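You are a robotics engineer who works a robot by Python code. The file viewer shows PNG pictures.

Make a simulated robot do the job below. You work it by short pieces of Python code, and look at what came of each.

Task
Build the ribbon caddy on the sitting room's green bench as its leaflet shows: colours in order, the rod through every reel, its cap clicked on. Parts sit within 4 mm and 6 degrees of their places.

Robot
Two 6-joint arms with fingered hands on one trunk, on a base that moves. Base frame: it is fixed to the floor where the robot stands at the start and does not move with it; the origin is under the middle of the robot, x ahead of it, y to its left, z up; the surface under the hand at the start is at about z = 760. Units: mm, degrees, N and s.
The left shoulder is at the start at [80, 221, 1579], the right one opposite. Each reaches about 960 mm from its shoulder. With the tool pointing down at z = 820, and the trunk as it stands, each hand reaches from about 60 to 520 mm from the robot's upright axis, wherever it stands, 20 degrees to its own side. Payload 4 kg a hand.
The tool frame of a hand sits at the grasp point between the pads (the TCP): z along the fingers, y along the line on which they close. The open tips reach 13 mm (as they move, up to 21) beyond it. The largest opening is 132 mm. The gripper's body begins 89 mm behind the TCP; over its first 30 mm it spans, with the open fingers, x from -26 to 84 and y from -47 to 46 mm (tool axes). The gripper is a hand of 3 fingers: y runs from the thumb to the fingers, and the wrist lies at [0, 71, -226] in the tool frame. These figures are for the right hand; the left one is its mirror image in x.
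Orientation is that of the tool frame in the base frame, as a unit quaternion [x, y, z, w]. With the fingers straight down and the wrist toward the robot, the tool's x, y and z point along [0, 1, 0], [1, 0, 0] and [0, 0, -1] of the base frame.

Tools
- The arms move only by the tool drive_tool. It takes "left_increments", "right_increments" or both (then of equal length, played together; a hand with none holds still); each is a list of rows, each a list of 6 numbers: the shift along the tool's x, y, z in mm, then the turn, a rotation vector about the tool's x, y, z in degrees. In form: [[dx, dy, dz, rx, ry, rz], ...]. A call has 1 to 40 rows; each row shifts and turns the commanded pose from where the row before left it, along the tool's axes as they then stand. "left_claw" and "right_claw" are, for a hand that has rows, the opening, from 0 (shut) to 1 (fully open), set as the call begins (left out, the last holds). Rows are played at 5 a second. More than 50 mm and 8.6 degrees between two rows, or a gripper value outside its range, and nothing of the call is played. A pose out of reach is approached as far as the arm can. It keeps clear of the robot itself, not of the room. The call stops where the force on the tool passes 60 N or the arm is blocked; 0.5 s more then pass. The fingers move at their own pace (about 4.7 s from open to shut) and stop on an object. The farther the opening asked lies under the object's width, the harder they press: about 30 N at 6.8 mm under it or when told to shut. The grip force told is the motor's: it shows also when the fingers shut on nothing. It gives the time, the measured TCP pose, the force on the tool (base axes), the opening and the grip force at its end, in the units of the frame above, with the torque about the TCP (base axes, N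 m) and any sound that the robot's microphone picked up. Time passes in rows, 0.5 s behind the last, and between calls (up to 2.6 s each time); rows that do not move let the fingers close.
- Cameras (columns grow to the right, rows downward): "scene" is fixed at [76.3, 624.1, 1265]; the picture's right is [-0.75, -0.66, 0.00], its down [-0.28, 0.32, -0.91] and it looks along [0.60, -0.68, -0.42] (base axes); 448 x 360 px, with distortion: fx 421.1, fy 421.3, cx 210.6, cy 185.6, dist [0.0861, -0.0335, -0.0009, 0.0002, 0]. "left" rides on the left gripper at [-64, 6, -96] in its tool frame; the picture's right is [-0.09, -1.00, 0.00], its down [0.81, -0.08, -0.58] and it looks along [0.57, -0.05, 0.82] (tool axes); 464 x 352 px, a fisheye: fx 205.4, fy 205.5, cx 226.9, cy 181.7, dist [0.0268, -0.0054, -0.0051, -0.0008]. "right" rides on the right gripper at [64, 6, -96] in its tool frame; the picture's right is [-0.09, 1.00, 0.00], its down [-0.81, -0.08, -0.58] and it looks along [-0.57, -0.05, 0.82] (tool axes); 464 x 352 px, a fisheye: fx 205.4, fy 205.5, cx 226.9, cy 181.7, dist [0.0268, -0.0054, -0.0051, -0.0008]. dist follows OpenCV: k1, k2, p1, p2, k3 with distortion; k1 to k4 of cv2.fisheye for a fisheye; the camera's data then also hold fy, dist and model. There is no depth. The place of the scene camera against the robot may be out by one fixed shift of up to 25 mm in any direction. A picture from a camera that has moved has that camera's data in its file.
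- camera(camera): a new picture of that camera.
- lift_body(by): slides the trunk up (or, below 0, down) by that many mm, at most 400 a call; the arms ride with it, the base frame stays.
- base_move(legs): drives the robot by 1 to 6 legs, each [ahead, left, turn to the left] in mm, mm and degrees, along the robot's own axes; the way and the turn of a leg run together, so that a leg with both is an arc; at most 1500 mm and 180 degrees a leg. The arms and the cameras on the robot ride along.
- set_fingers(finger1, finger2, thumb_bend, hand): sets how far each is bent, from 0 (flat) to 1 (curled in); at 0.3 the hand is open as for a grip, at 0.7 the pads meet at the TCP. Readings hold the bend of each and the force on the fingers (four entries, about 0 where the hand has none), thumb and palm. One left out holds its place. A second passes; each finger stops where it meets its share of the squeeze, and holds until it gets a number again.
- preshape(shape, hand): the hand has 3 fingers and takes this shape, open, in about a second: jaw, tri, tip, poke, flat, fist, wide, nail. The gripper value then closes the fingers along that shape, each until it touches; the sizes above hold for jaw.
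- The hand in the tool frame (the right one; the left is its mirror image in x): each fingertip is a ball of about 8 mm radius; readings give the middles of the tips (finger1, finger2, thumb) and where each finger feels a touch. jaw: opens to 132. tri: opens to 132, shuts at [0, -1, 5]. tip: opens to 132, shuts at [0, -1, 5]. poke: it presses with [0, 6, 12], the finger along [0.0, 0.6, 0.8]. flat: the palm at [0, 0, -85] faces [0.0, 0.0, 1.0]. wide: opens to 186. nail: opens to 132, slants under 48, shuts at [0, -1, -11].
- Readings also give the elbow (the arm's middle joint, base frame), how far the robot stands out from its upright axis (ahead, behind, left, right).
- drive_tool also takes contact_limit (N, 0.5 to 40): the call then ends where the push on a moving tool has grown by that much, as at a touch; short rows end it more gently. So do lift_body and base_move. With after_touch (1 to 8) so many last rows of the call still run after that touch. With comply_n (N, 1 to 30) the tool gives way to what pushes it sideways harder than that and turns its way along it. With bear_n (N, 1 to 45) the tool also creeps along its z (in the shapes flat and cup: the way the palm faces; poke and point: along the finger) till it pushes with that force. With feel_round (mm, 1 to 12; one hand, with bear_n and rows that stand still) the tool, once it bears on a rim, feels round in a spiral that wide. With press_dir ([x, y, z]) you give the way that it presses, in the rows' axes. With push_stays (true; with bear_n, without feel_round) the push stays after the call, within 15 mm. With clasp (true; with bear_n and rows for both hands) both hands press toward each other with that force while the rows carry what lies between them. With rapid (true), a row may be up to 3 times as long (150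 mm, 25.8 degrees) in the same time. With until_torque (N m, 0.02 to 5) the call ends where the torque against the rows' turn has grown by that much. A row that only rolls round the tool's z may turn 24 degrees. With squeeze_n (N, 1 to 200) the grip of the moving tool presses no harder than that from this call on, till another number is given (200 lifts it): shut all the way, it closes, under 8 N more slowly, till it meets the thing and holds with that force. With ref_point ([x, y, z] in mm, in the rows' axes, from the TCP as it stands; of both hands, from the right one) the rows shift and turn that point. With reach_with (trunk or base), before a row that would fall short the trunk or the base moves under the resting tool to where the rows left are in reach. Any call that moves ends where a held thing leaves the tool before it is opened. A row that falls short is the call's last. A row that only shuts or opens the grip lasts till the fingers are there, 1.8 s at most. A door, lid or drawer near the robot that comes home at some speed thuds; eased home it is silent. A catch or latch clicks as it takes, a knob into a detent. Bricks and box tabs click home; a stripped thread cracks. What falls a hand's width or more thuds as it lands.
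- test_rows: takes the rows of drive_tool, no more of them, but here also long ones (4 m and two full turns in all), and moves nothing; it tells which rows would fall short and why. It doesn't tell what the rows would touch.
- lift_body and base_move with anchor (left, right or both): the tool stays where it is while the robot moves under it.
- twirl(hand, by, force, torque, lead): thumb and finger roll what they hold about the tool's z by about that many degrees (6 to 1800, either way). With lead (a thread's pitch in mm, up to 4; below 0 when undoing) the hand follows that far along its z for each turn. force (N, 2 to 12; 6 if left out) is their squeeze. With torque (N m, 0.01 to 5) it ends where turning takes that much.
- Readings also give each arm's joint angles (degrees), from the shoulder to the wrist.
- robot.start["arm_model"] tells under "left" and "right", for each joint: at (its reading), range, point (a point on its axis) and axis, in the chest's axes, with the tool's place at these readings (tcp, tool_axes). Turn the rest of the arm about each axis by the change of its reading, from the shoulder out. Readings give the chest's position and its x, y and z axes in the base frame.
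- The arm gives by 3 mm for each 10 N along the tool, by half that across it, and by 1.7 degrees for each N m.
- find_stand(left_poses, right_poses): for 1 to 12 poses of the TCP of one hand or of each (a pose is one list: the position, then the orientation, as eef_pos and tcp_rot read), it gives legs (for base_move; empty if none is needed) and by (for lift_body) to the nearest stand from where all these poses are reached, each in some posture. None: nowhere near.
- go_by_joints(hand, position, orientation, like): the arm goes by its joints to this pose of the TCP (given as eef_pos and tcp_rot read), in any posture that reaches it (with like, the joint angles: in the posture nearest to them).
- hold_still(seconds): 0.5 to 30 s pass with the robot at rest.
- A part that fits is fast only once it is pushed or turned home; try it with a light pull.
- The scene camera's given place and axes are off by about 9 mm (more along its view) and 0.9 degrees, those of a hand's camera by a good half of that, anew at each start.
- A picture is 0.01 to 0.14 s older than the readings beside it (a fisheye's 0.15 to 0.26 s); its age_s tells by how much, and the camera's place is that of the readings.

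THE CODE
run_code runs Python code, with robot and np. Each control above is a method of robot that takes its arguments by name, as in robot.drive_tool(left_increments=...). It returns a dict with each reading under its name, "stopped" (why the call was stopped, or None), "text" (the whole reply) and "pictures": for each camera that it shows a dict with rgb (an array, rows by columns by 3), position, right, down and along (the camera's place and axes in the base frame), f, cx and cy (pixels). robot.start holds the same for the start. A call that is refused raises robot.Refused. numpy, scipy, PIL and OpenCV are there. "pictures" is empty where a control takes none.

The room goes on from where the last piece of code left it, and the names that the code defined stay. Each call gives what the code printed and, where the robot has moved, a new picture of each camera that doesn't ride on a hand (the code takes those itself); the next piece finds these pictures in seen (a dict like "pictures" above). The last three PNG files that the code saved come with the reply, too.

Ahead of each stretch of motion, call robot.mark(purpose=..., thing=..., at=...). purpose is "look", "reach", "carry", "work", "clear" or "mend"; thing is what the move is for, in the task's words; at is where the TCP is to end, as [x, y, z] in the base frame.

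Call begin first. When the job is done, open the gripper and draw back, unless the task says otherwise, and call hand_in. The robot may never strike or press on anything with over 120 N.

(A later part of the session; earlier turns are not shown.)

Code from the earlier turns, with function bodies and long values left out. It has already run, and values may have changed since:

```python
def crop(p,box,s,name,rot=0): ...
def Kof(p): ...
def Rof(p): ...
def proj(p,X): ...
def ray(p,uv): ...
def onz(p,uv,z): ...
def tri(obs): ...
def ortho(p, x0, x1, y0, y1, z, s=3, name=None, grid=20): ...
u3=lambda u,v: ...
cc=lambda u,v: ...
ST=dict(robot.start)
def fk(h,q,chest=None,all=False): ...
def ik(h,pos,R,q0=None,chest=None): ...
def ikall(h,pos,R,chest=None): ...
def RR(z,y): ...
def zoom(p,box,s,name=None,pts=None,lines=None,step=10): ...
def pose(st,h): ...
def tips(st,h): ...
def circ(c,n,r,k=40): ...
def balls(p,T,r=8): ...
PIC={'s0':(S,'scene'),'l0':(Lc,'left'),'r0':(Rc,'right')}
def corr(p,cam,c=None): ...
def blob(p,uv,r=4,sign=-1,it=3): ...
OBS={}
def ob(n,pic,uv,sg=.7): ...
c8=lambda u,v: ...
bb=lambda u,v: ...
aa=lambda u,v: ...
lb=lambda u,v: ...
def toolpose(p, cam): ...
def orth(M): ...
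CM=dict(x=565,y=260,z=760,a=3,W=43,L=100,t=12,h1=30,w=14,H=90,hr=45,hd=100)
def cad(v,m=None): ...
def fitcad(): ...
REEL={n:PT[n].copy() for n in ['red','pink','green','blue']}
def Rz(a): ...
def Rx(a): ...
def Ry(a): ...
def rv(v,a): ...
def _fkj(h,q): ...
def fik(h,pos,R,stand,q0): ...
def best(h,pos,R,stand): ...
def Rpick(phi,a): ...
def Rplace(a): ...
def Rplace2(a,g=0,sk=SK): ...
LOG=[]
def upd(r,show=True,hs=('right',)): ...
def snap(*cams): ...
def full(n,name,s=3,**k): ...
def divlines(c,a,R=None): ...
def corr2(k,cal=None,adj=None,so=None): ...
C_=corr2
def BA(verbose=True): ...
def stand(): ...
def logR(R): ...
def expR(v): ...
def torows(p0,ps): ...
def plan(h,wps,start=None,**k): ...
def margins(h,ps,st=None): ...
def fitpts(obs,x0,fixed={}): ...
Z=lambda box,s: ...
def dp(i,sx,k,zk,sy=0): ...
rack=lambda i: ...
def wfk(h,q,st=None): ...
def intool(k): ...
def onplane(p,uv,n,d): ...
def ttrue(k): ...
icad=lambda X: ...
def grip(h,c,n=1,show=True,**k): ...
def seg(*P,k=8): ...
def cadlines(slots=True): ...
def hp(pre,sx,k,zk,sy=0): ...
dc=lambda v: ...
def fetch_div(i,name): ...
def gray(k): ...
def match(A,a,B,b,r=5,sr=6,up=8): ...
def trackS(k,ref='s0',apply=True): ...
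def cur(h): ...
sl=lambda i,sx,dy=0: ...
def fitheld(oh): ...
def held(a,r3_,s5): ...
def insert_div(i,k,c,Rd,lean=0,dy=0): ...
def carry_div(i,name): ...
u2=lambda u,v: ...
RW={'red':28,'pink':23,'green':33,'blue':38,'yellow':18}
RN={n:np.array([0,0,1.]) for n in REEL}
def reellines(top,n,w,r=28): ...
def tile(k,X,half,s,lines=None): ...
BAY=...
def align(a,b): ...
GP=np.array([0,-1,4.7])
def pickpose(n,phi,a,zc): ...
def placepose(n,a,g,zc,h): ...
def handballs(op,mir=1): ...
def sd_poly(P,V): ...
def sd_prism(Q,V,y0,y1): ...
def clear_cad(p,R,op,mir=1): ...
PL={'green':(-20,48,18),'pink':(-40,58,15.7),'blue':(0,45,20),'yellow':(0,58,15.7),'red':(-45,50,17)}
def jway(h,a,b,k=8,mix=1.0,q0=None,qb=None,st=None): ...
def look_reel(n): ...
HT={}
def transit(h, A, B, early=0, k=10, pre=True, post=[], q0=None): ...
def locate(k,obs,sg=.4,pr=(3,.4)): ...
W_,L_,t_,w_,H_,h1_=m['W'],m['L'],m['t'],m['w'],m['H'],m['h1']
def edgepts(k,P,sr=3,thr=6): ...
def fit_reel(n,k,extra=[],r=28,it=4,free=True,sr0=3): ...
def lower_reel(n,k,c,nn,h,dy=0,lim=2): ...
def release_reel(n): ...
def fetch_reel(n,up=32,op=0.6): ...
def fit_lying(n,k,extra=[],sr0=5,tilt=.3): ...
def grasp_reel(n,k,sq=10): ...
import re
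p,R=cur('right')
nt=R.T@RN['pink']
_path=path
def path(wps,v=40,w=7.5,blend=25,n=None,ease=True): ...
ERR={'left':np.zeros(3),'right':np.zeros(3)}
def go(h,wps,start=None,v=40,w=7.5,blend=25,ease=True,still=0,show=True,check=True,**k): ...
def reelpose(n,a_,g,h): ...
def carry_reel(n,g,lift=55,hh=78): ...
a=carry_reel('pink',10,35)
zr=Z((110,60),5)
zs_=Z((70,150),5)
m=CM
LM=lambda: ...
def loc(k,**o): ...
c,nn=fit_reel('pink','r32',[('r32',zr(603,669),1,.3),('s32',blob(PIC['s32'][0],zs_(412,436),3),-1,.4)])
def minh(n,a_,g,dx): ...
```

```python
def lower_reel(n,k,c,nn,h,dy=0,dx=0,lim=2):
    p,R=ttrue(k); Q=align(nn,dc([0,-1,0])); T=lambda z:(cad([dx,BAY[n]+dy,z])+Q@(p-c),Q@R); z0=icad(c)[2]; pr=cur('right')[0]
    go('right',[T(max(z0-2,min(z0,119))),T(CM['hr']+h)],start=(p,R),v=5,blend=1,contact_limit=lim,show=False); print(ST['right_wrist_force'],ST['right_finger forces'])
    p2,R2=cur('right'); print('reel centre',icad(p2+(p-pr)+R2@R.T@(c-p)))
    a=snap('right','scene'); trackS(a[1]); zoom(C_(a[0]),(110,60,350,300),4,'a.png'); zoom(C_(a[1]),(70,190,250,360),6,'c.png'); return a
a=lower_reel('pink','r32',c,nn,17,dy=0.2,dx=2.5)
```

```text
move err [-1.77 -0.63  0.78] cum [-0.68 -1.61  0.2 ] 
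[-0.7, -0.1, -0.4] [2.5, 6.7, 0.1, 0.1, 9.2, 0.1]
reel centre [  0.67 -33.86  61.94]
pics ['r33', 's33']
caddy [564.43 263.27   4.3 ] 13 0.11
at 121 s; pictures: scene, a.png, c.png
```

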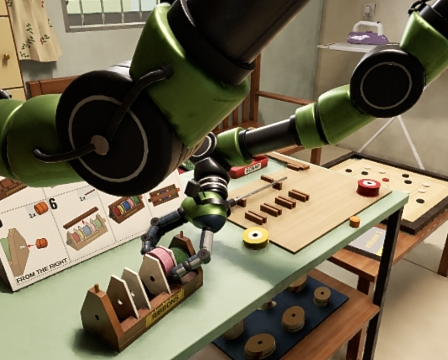

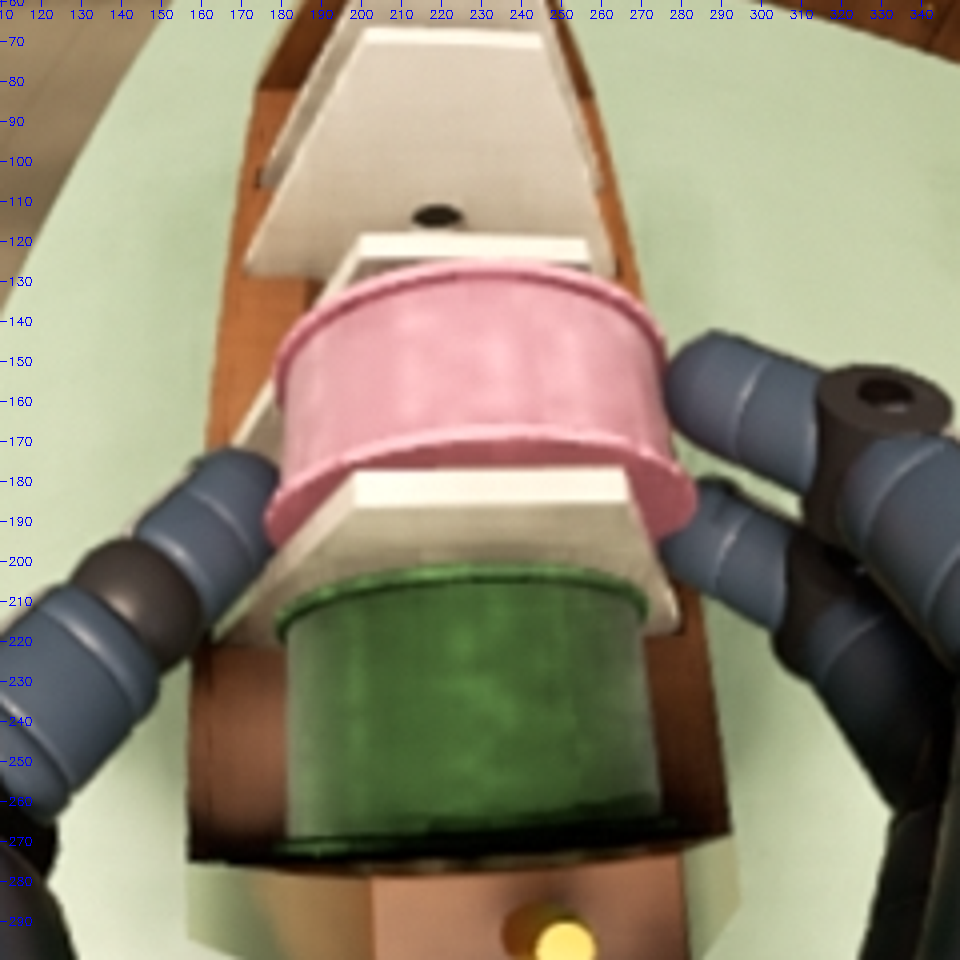

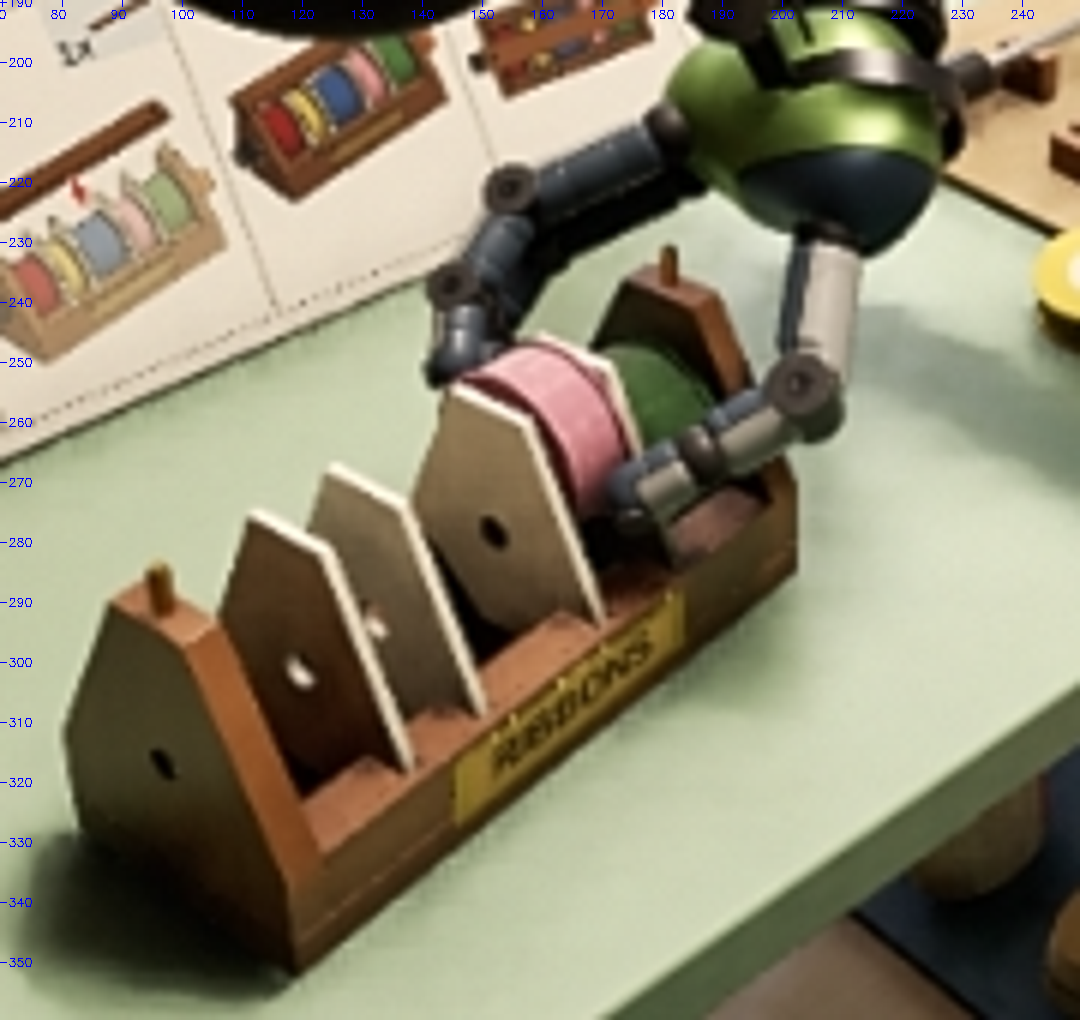

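```python
print('leaflet foot',onz(C_('r1'),[u3(715,38),u3(1062,90)],761))
release_reel('pink'); PL['blue']=(3,46,21)
a=fetch_reel('blue',up=36,op=0.58)
```

```text
leaflet foot [[733.57 -19.12 761.  ]
 [926.57 -36.03 761.  ]]
62.5 [0.0, 0.0, 0.0, 0.0, 0.0, 0.0] [0.5, 0.0, 0.2] []
bump 0 rows 21 margin 5
[8.6, 24.5, 27.8, 18.0, 30.0, 53.2, 78.5, 84.1, 81.7, 80.0, 79.1, 78.8, 79.3, 80.2, 81.5, 83.1, 83.8, 62.8, 51.7, 47.1, 45.8]
move err [-0.22  1.59  0.93] cum [-0.9  -0.03  1.13] 
None [-0.22  1.59 36.93]
pics ['r34', 's34']
caddy [564.34 263.34   4.27] 14 0.07
at 127 s; pictures: scene, c.png, a.png
```

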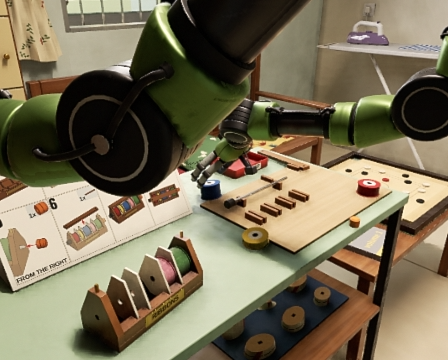

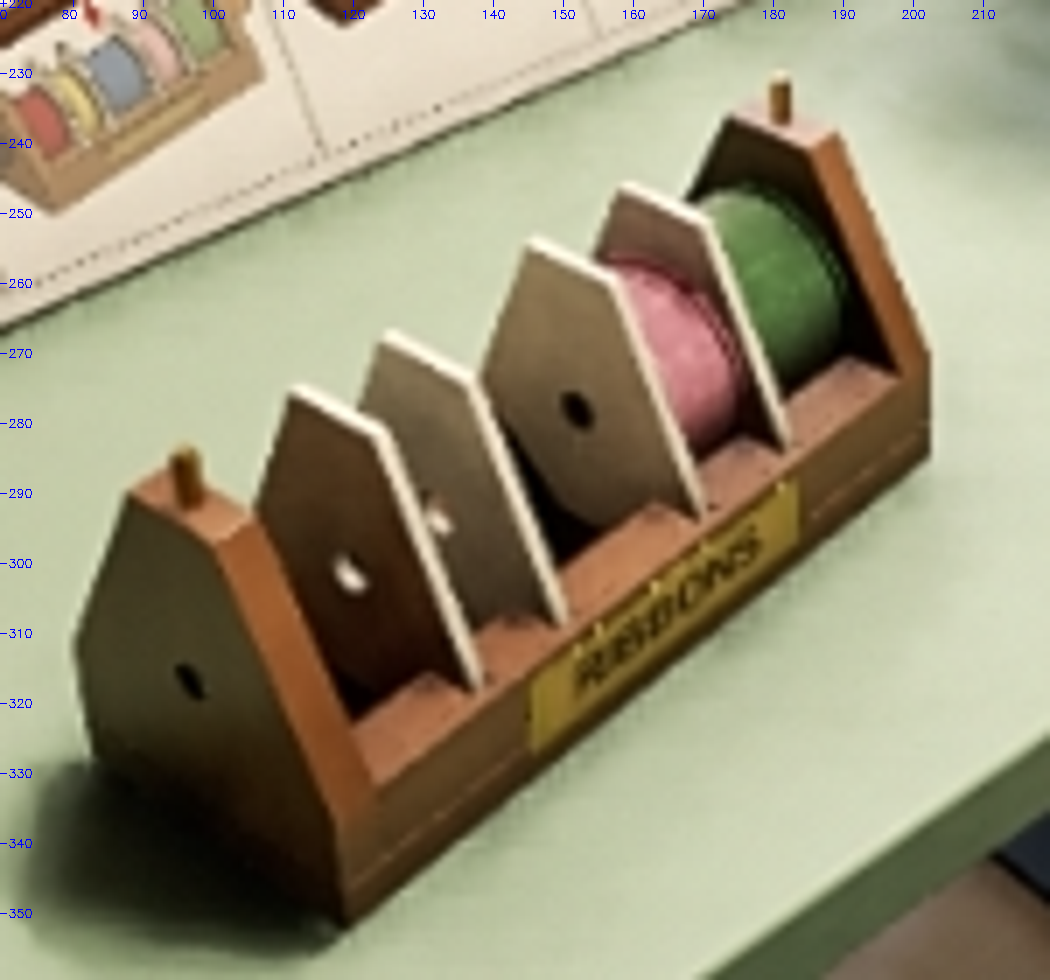

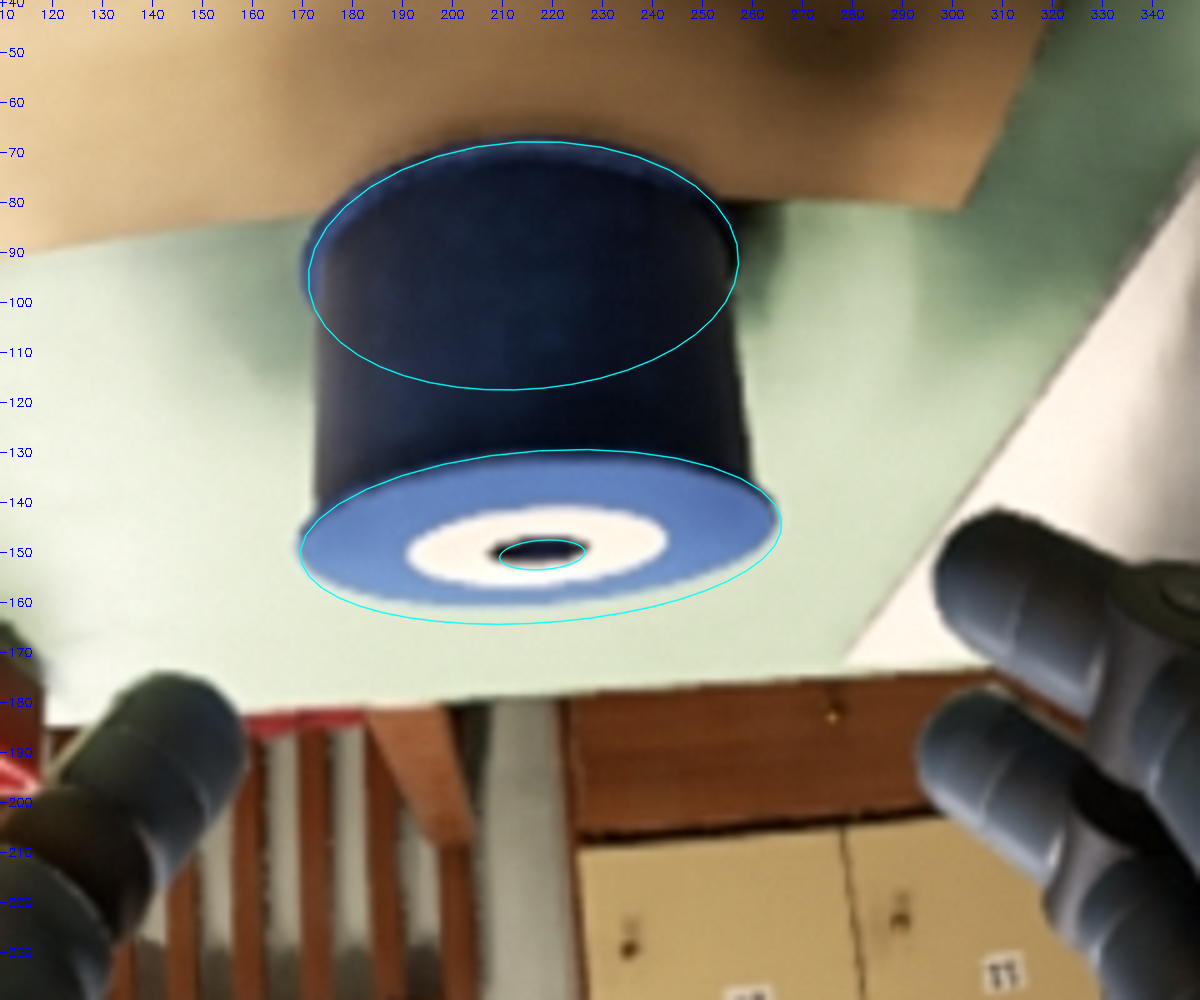

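```python
zr=Z((110,40),5)
t,nn,w=fit_lying('blue','r34',[zr(539,551)],tilt=5); print(t,nn,w); REEL['blue']=t; RN['blue']=nn
a=grasp_reel('blue','r34')
def inhand(n,k):
    p,R=ttrue(k); nt=R.T@RN[n]; y=np.mean(np.array(ST['right_fingertips'])[1:,1]); t=R.T@(REEL[n]-p); t[1]=y; HT[n]=(t,nt); fit_reel(n,k,sr0=4); print(HT[n],nt)
inhand('blue',a[0])
if min(ST['right_finger forces'][:2])>2: a=carry_reel('blue',8)
```

```text
fit [-0.08 -0.34 -0.97 -0.   -3.8  37.74] 0.7
[ 761.66 -113.89  801.06] [ 0.19 -0.01  0.98] 37.74212893899201
move err [-0.24 -2.11  0.25] cum [-1.14 -2.13  1.38] 
[-0.11 -2.21  0.59] [-0.1, -0.6, -0.8] [0.1, 0.1, 0.1, 0.0, 0.1, 0.0]
50.0 [5.1, 4.7, 0.0, 0.0, 9.7, 0.0] [[12.7, 32.9, 5.4], [-11.7, 33.1, 4.6], [-1.2, -34.1, 4.3]] [[11.3, 27.6, 5.9], [-11.1, 26.5, 3.8], [0.7, -27.3, 3.0]] [-0.1, -0.07, 0.09]
pics ['r35']
reel [-0.61  1.07  1.77  0.46 -1.58 36.76] rms 0.52 centre [ 164.58 -390.68   23.37] axis [ 0.21 -0.02  0.98] bay 5.0
(array([-12.75,   0.76,  -9.08]), array([-0.72,  0.01, -0.7 ])) [-0.7   0.   -0.72]
[(4, (1.1, 'd3')), (8, (2.1, 'd3')), (12, (3.2, 'd3')), (16, (4.3, 'd3')), (20, (5.3, 'd3')), (24, (6.4, 'd3'))]
bump 0 rows 20 margin 7
17.8 [[-220.0, 126.0], [-193.0, 131.0], [-166.0, 134.0], [-138.0, 137.0], [-110.0, 139.0], [-81.0, 140.0], [-51.0, 141.0], [-21.0, 142.0], [-1.0, 137.0], [1.0, 127.0], [2.0, 122.0], [3.0, 121.0]]
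move err [-4.28  2.51 -1.78] cum [-5.42  0.37 -0.4 ] 
[4.9, 5.2, 0.0, 0.0, 10.0, 0.0]
pics ['r36', 's36']
at 135 s; pictures: scene, b.png, a.png, c.png
```

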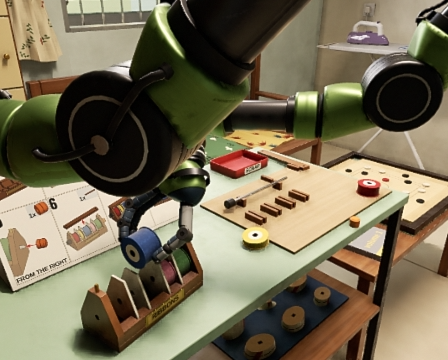

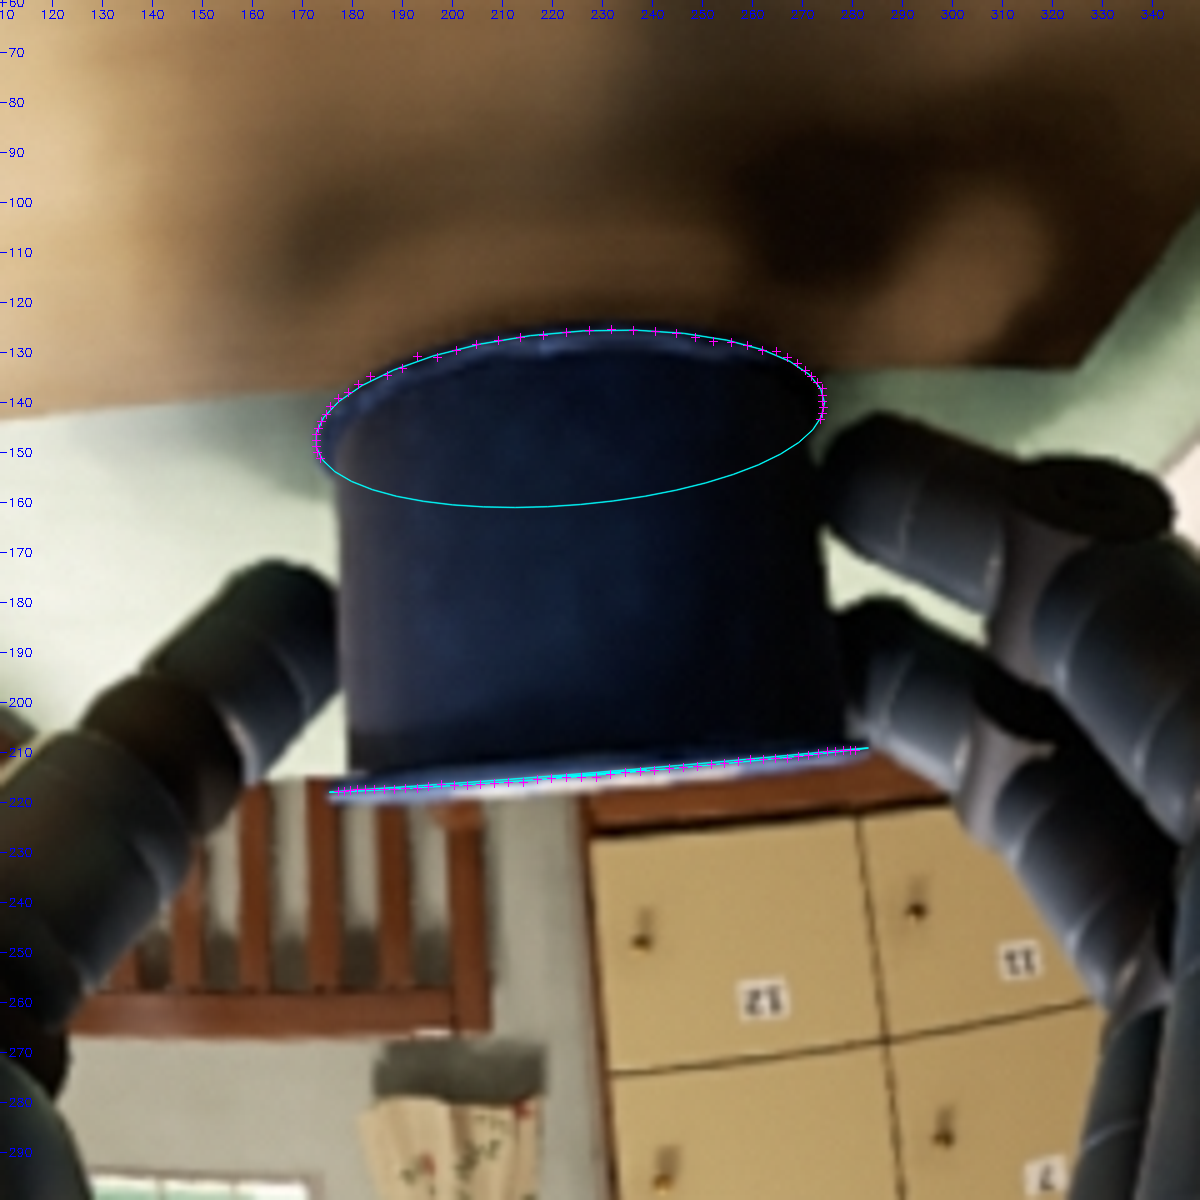

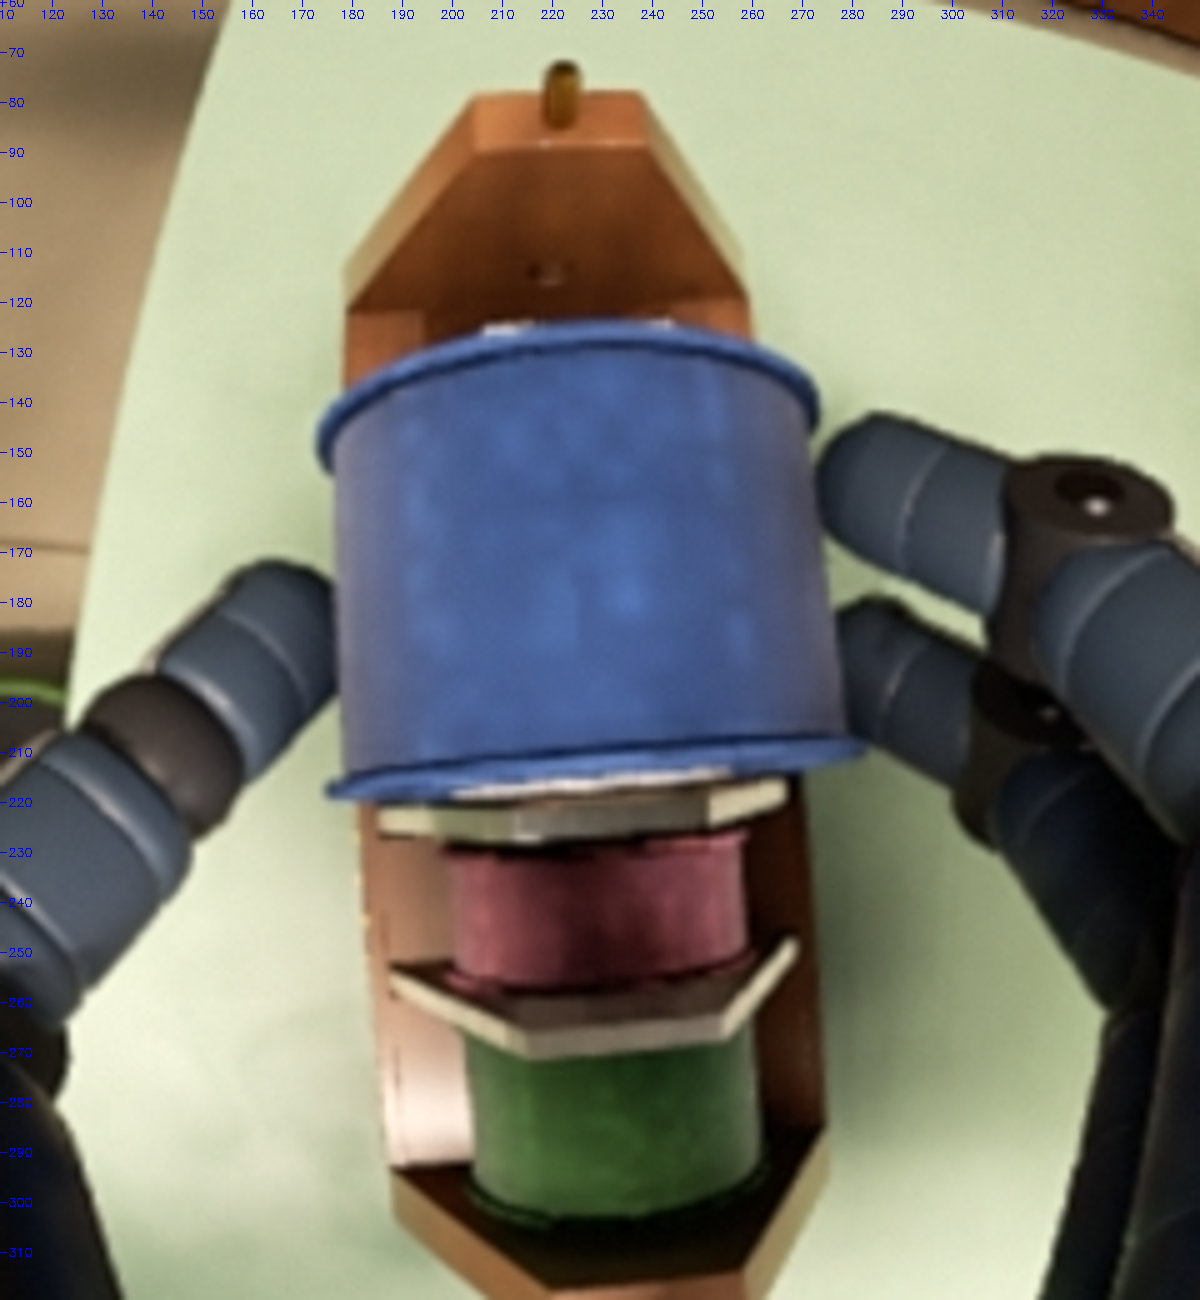

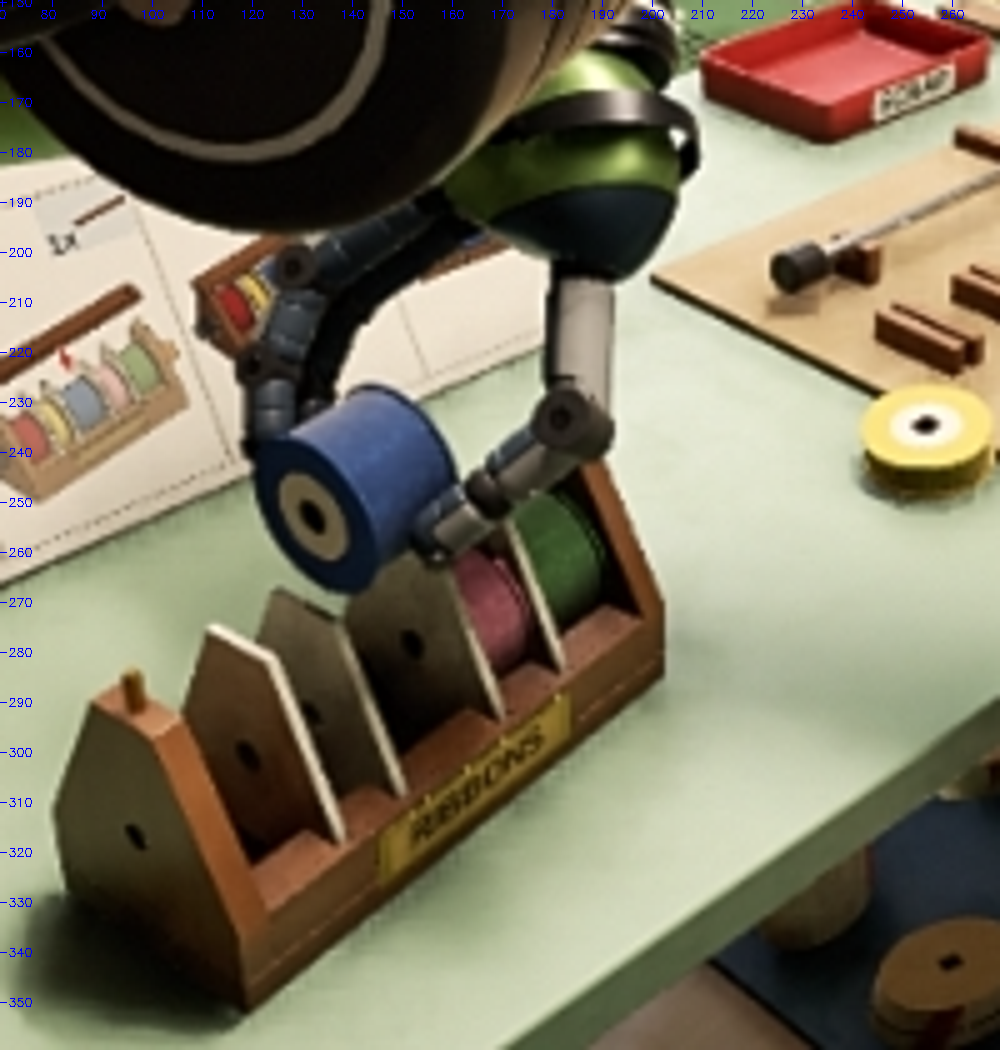

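```python
zr=Z((110,60),5)
loc('r36',dL=(564,72),Rni=(389,1166),Rno=(394,1216),Rfi=(826,1122),Rfo=(829,1177),Rtni=(549,1292),Rtfi=(746,1268),Lni=(346,312),Lfi=(749,297),Ltni=(474,150),Ltfi=(647,144))
HT['blue']=(np.array([-12,0,-7.8]),np.array([-.695,0,-.719]))
c,nn=fit_reel('blue','r36',[('r36',zr(594,781),1,.3),('s36',blob(PIC['s36'][0],zs_(313,516),3),-1,.4)],free=False)
print('d3 top',icad(onz(C_('r36'),[zr(514,828),zr(709,812)],CM['z']+88)))
```

```text
adj [ 0.33 -0.8  -1.16  0.14 -0.07  0.02] res [-0.1 -0.   0.5  0.3  0.7  0.7 -0.3  0.7 -0.5  0.   0.3 -0.5 -0.9  0.   0.2 -0.3 -0.3 -0.5  0.5 -0.2 -0.2  0.1]
reel [ 0.45 -0.86 -0.87 -1.33  1.05 37.99] rms 1.01 centre [ -4.59   6.54 119.65] axis [-0.03 -1.    0.04] bay 5.0
d3 top [[-13.69 -18.81  88.  ]
 [ 13.33 -18.71  88.  ]]
at 135 s; pictures: b.png
```

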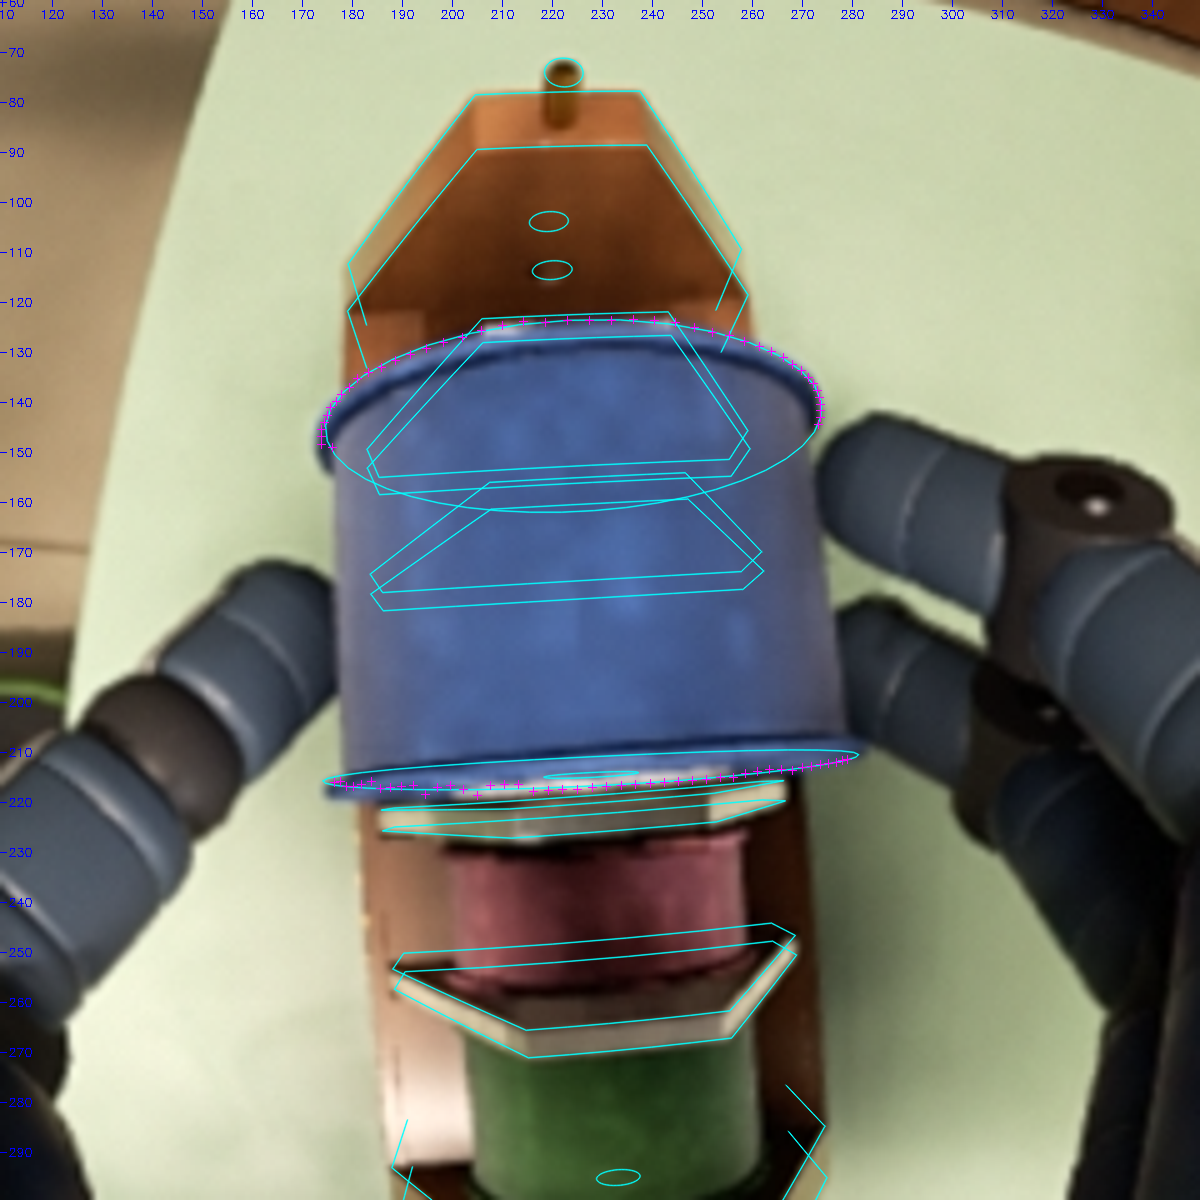

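```python
nn=dc([0.003,-1,0.022]); nn/=np.linalg.norm(nn)
a=lower_reel('blue','r36',c,nn,5,dy=0.4,dx=-0.5)
```

```text
move err [ 2.62 -1.83  0.66] cum [-2.8  -1.46  0.26] 
[0.4, -0.9, 0.0] [4.8, 5.2, 0.0, 0.0, 10.1, 0.0]
reel centre [ 1.95  3.36 49.84]
pics ['r37', 's37']
caddy [564.27 263.3    4.2 ] 9 0.06
at 138 s; pictures: scene, a.png, c.png
```

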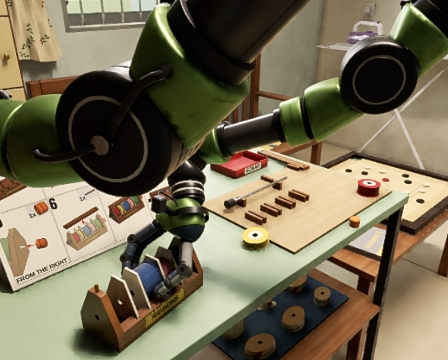

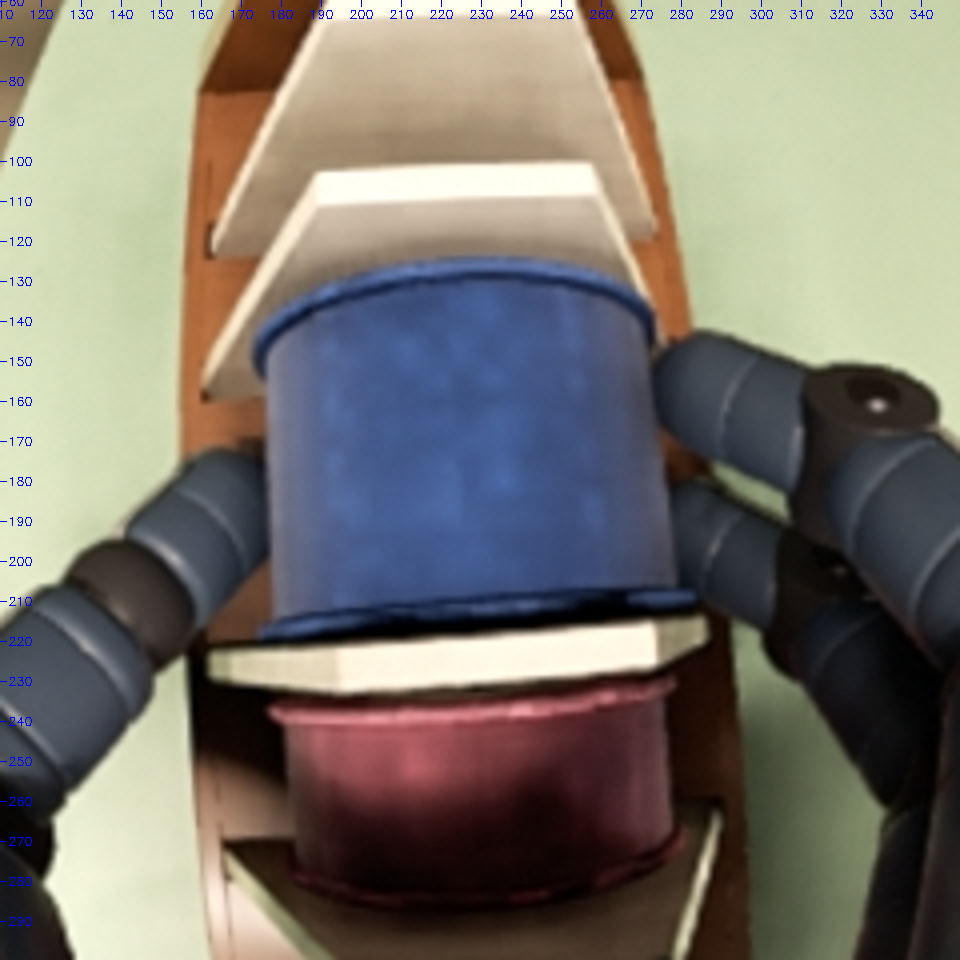

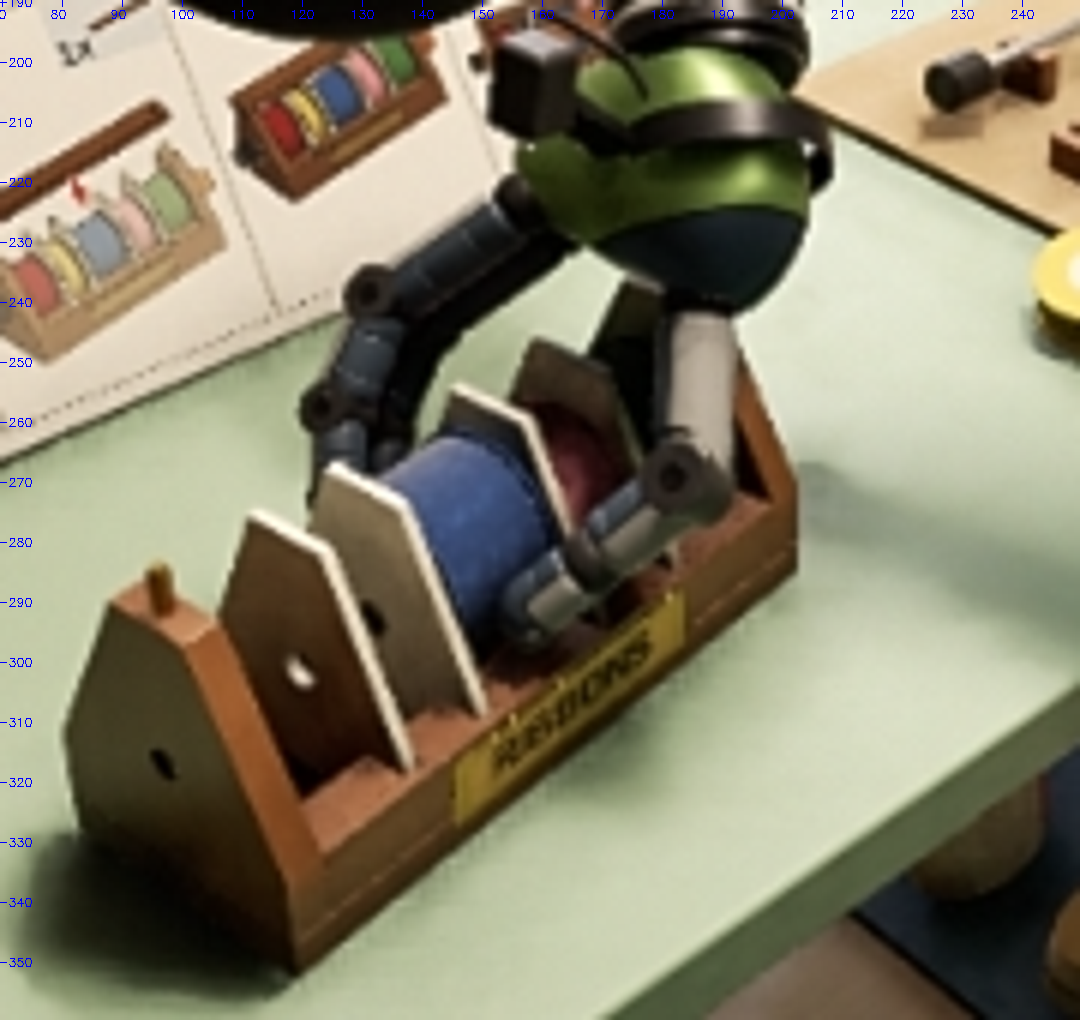

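```python
for k in ('r2','r3','r6'):
    print(fit_lying('yellow',k,[OBS['yellow'][k][:2]],sr0=2,tilt=5))
_hb=handballs; F2=[None]
def handballs(op,mir=1):
    B=_hb(op,mir)
    if F2[0]: B[21:42]=_hb(F2[0],mir)[21:42]
    return B
SK=10.2; GP2=np.array([6,0,4.7]); F2[0]=110
for a_ in (35,40,45):
  for g in (5,10,15,20):
    R=Rplace2(a_,g,SK); out=[]
    for dx in(-4,-2,0,2,4):
        out.append(next(h for h in range(60) if clear_cad(cad([dx,BAY['yellow']-3,44+h])-R@GP2,R,51)[0]>=0))
    print(a_,g,out,[round(best('right',cad([0,BAY['yellow'],44+h])-R@GP2,R,stand())[1]) for h in (10,100)])
F2[0]=None
for phi in(-20,0,15): print(phi,best('right',[540,-14,780],align([0,0,1],RN['yellow'])@Rpick(phi,42)@Rz(SK),stand()))
```

```text
fit [-2.02  1.55 -6.85 -1.18  2.91 17.14] 0.89
(array([537.67, -12.17, 774.73]), array([0.06, 0.09, 0.99]), np.float64(17.13859348441693))
fit [-2.37  2.6  -7.24  1.79  0.62 16.46] 1.1
(array([537.32, -11.12, 774.34]), array([-0.01,  0.08,  1.  ]), np.float64(16.455348696952864))
fit [ 0.28 -0.35 -0.9   0.39  3.23 22.46] 0.57
(array([539.97, -14.07, 780.69]), array([0.03, 0.16, 0.99]), np.float64(22.455778131456345))
35 5 [13, 8, 7, 11, 16] [9, 10]
35 10 [11, 6, 10, 15, 19] [22, 12]
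35 15 [10, 10, 14, 19, 23] [27, 14]
35 20 [10, 14, 19, 24, 28] [29, 17]
40 5 [13, 9, 7, 12, 17] [-1, 11]
40 10 [12, 7, 11, 16, 20] [19, 13]
40 15 [10, 11, 15, 20, 24] [28, 15]
40 20 [11, 15, 20, 25, 29] [30, 17]
45 5 [14, 9, 8, 13, 17] [-99, 12]
45 10 [12, 8, 12, 16, 21] [13, 14]
45 15 [11, 12, 16, 21, 25] [23, 16]
45 20 [12, 16, 21, 25, 30] [30, 18]
-20 (array([ -43.72,    4.05,    0.  ,   69.55,  -51.69, -103.73,    1.47]), 11.268319482257809)
0 (array([-41.41,  -5.58,   0.  ,  81.26, -57.55, -87.87, -14.09]), 27.131912961447185)
15 (array([-36.56, -11.4 ,   0.  ,  87.66, -59.1 , -72.18, -25.95]), 42.82273916569932)
at 138 s; pictures: b.png
```

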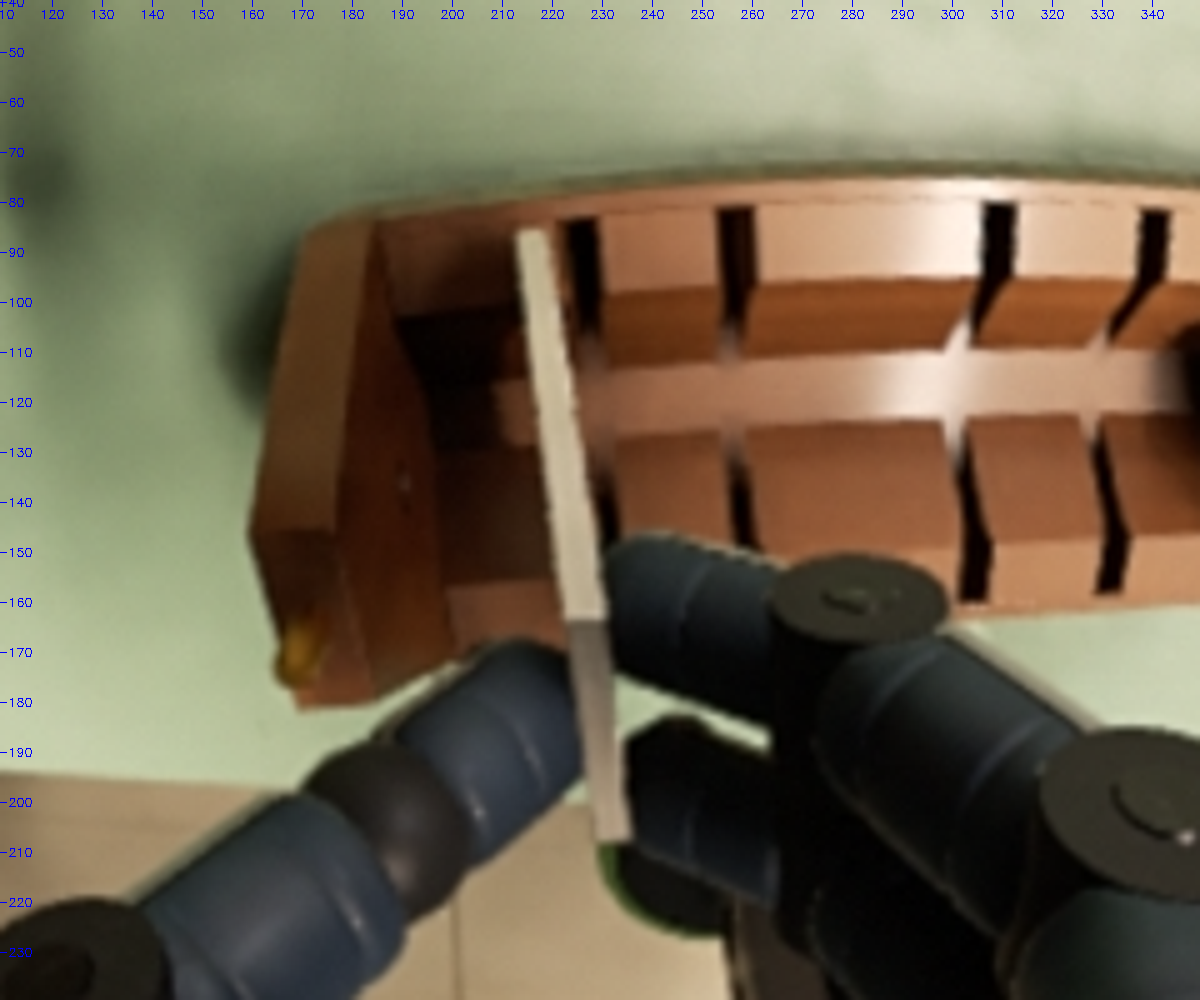

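```python
_pp=pickpose
def pickpose(n,phi,a,zc):
    if n!='yellow': return _pp(n,phi,a,zc)
    R=align([0,0,1],RN[n])@Rpick(phi,a)@Rz(SK); return REEL[n]-RN[n]*(RW[n]-zc)-R@GP2,R
release_reel('blue'); PL['yellow']=(-5,46,13)
a=fetch_reel('yellow',up=28,op=0.58)
```

```text
62.7 [0.0, 0.0, 0.1, 0.1, 0.0, 0.0] [0.1, 0.4, -0.7] []
bump 12 rows 20 margin 3
[6.8, 17.1, 34.6, 31.9, 35.3, 30.4, 30.4, 39.8, 38.6, 37.2, 40.5, 49.0, 62.5, 76.8, 82.3, 75.6, 49.0, 37.9, 33.3, 32.0]
move err [-3.64  0.22  0.17] cum [-6.44 -1.24  0.43] 
None [-3.64  0.22 28.17]
pics ['r38', 's38']
caddy [564.38 263.33   4.29] 14 0.08
at 144 s; pictures: scene, c.png, a.png
```

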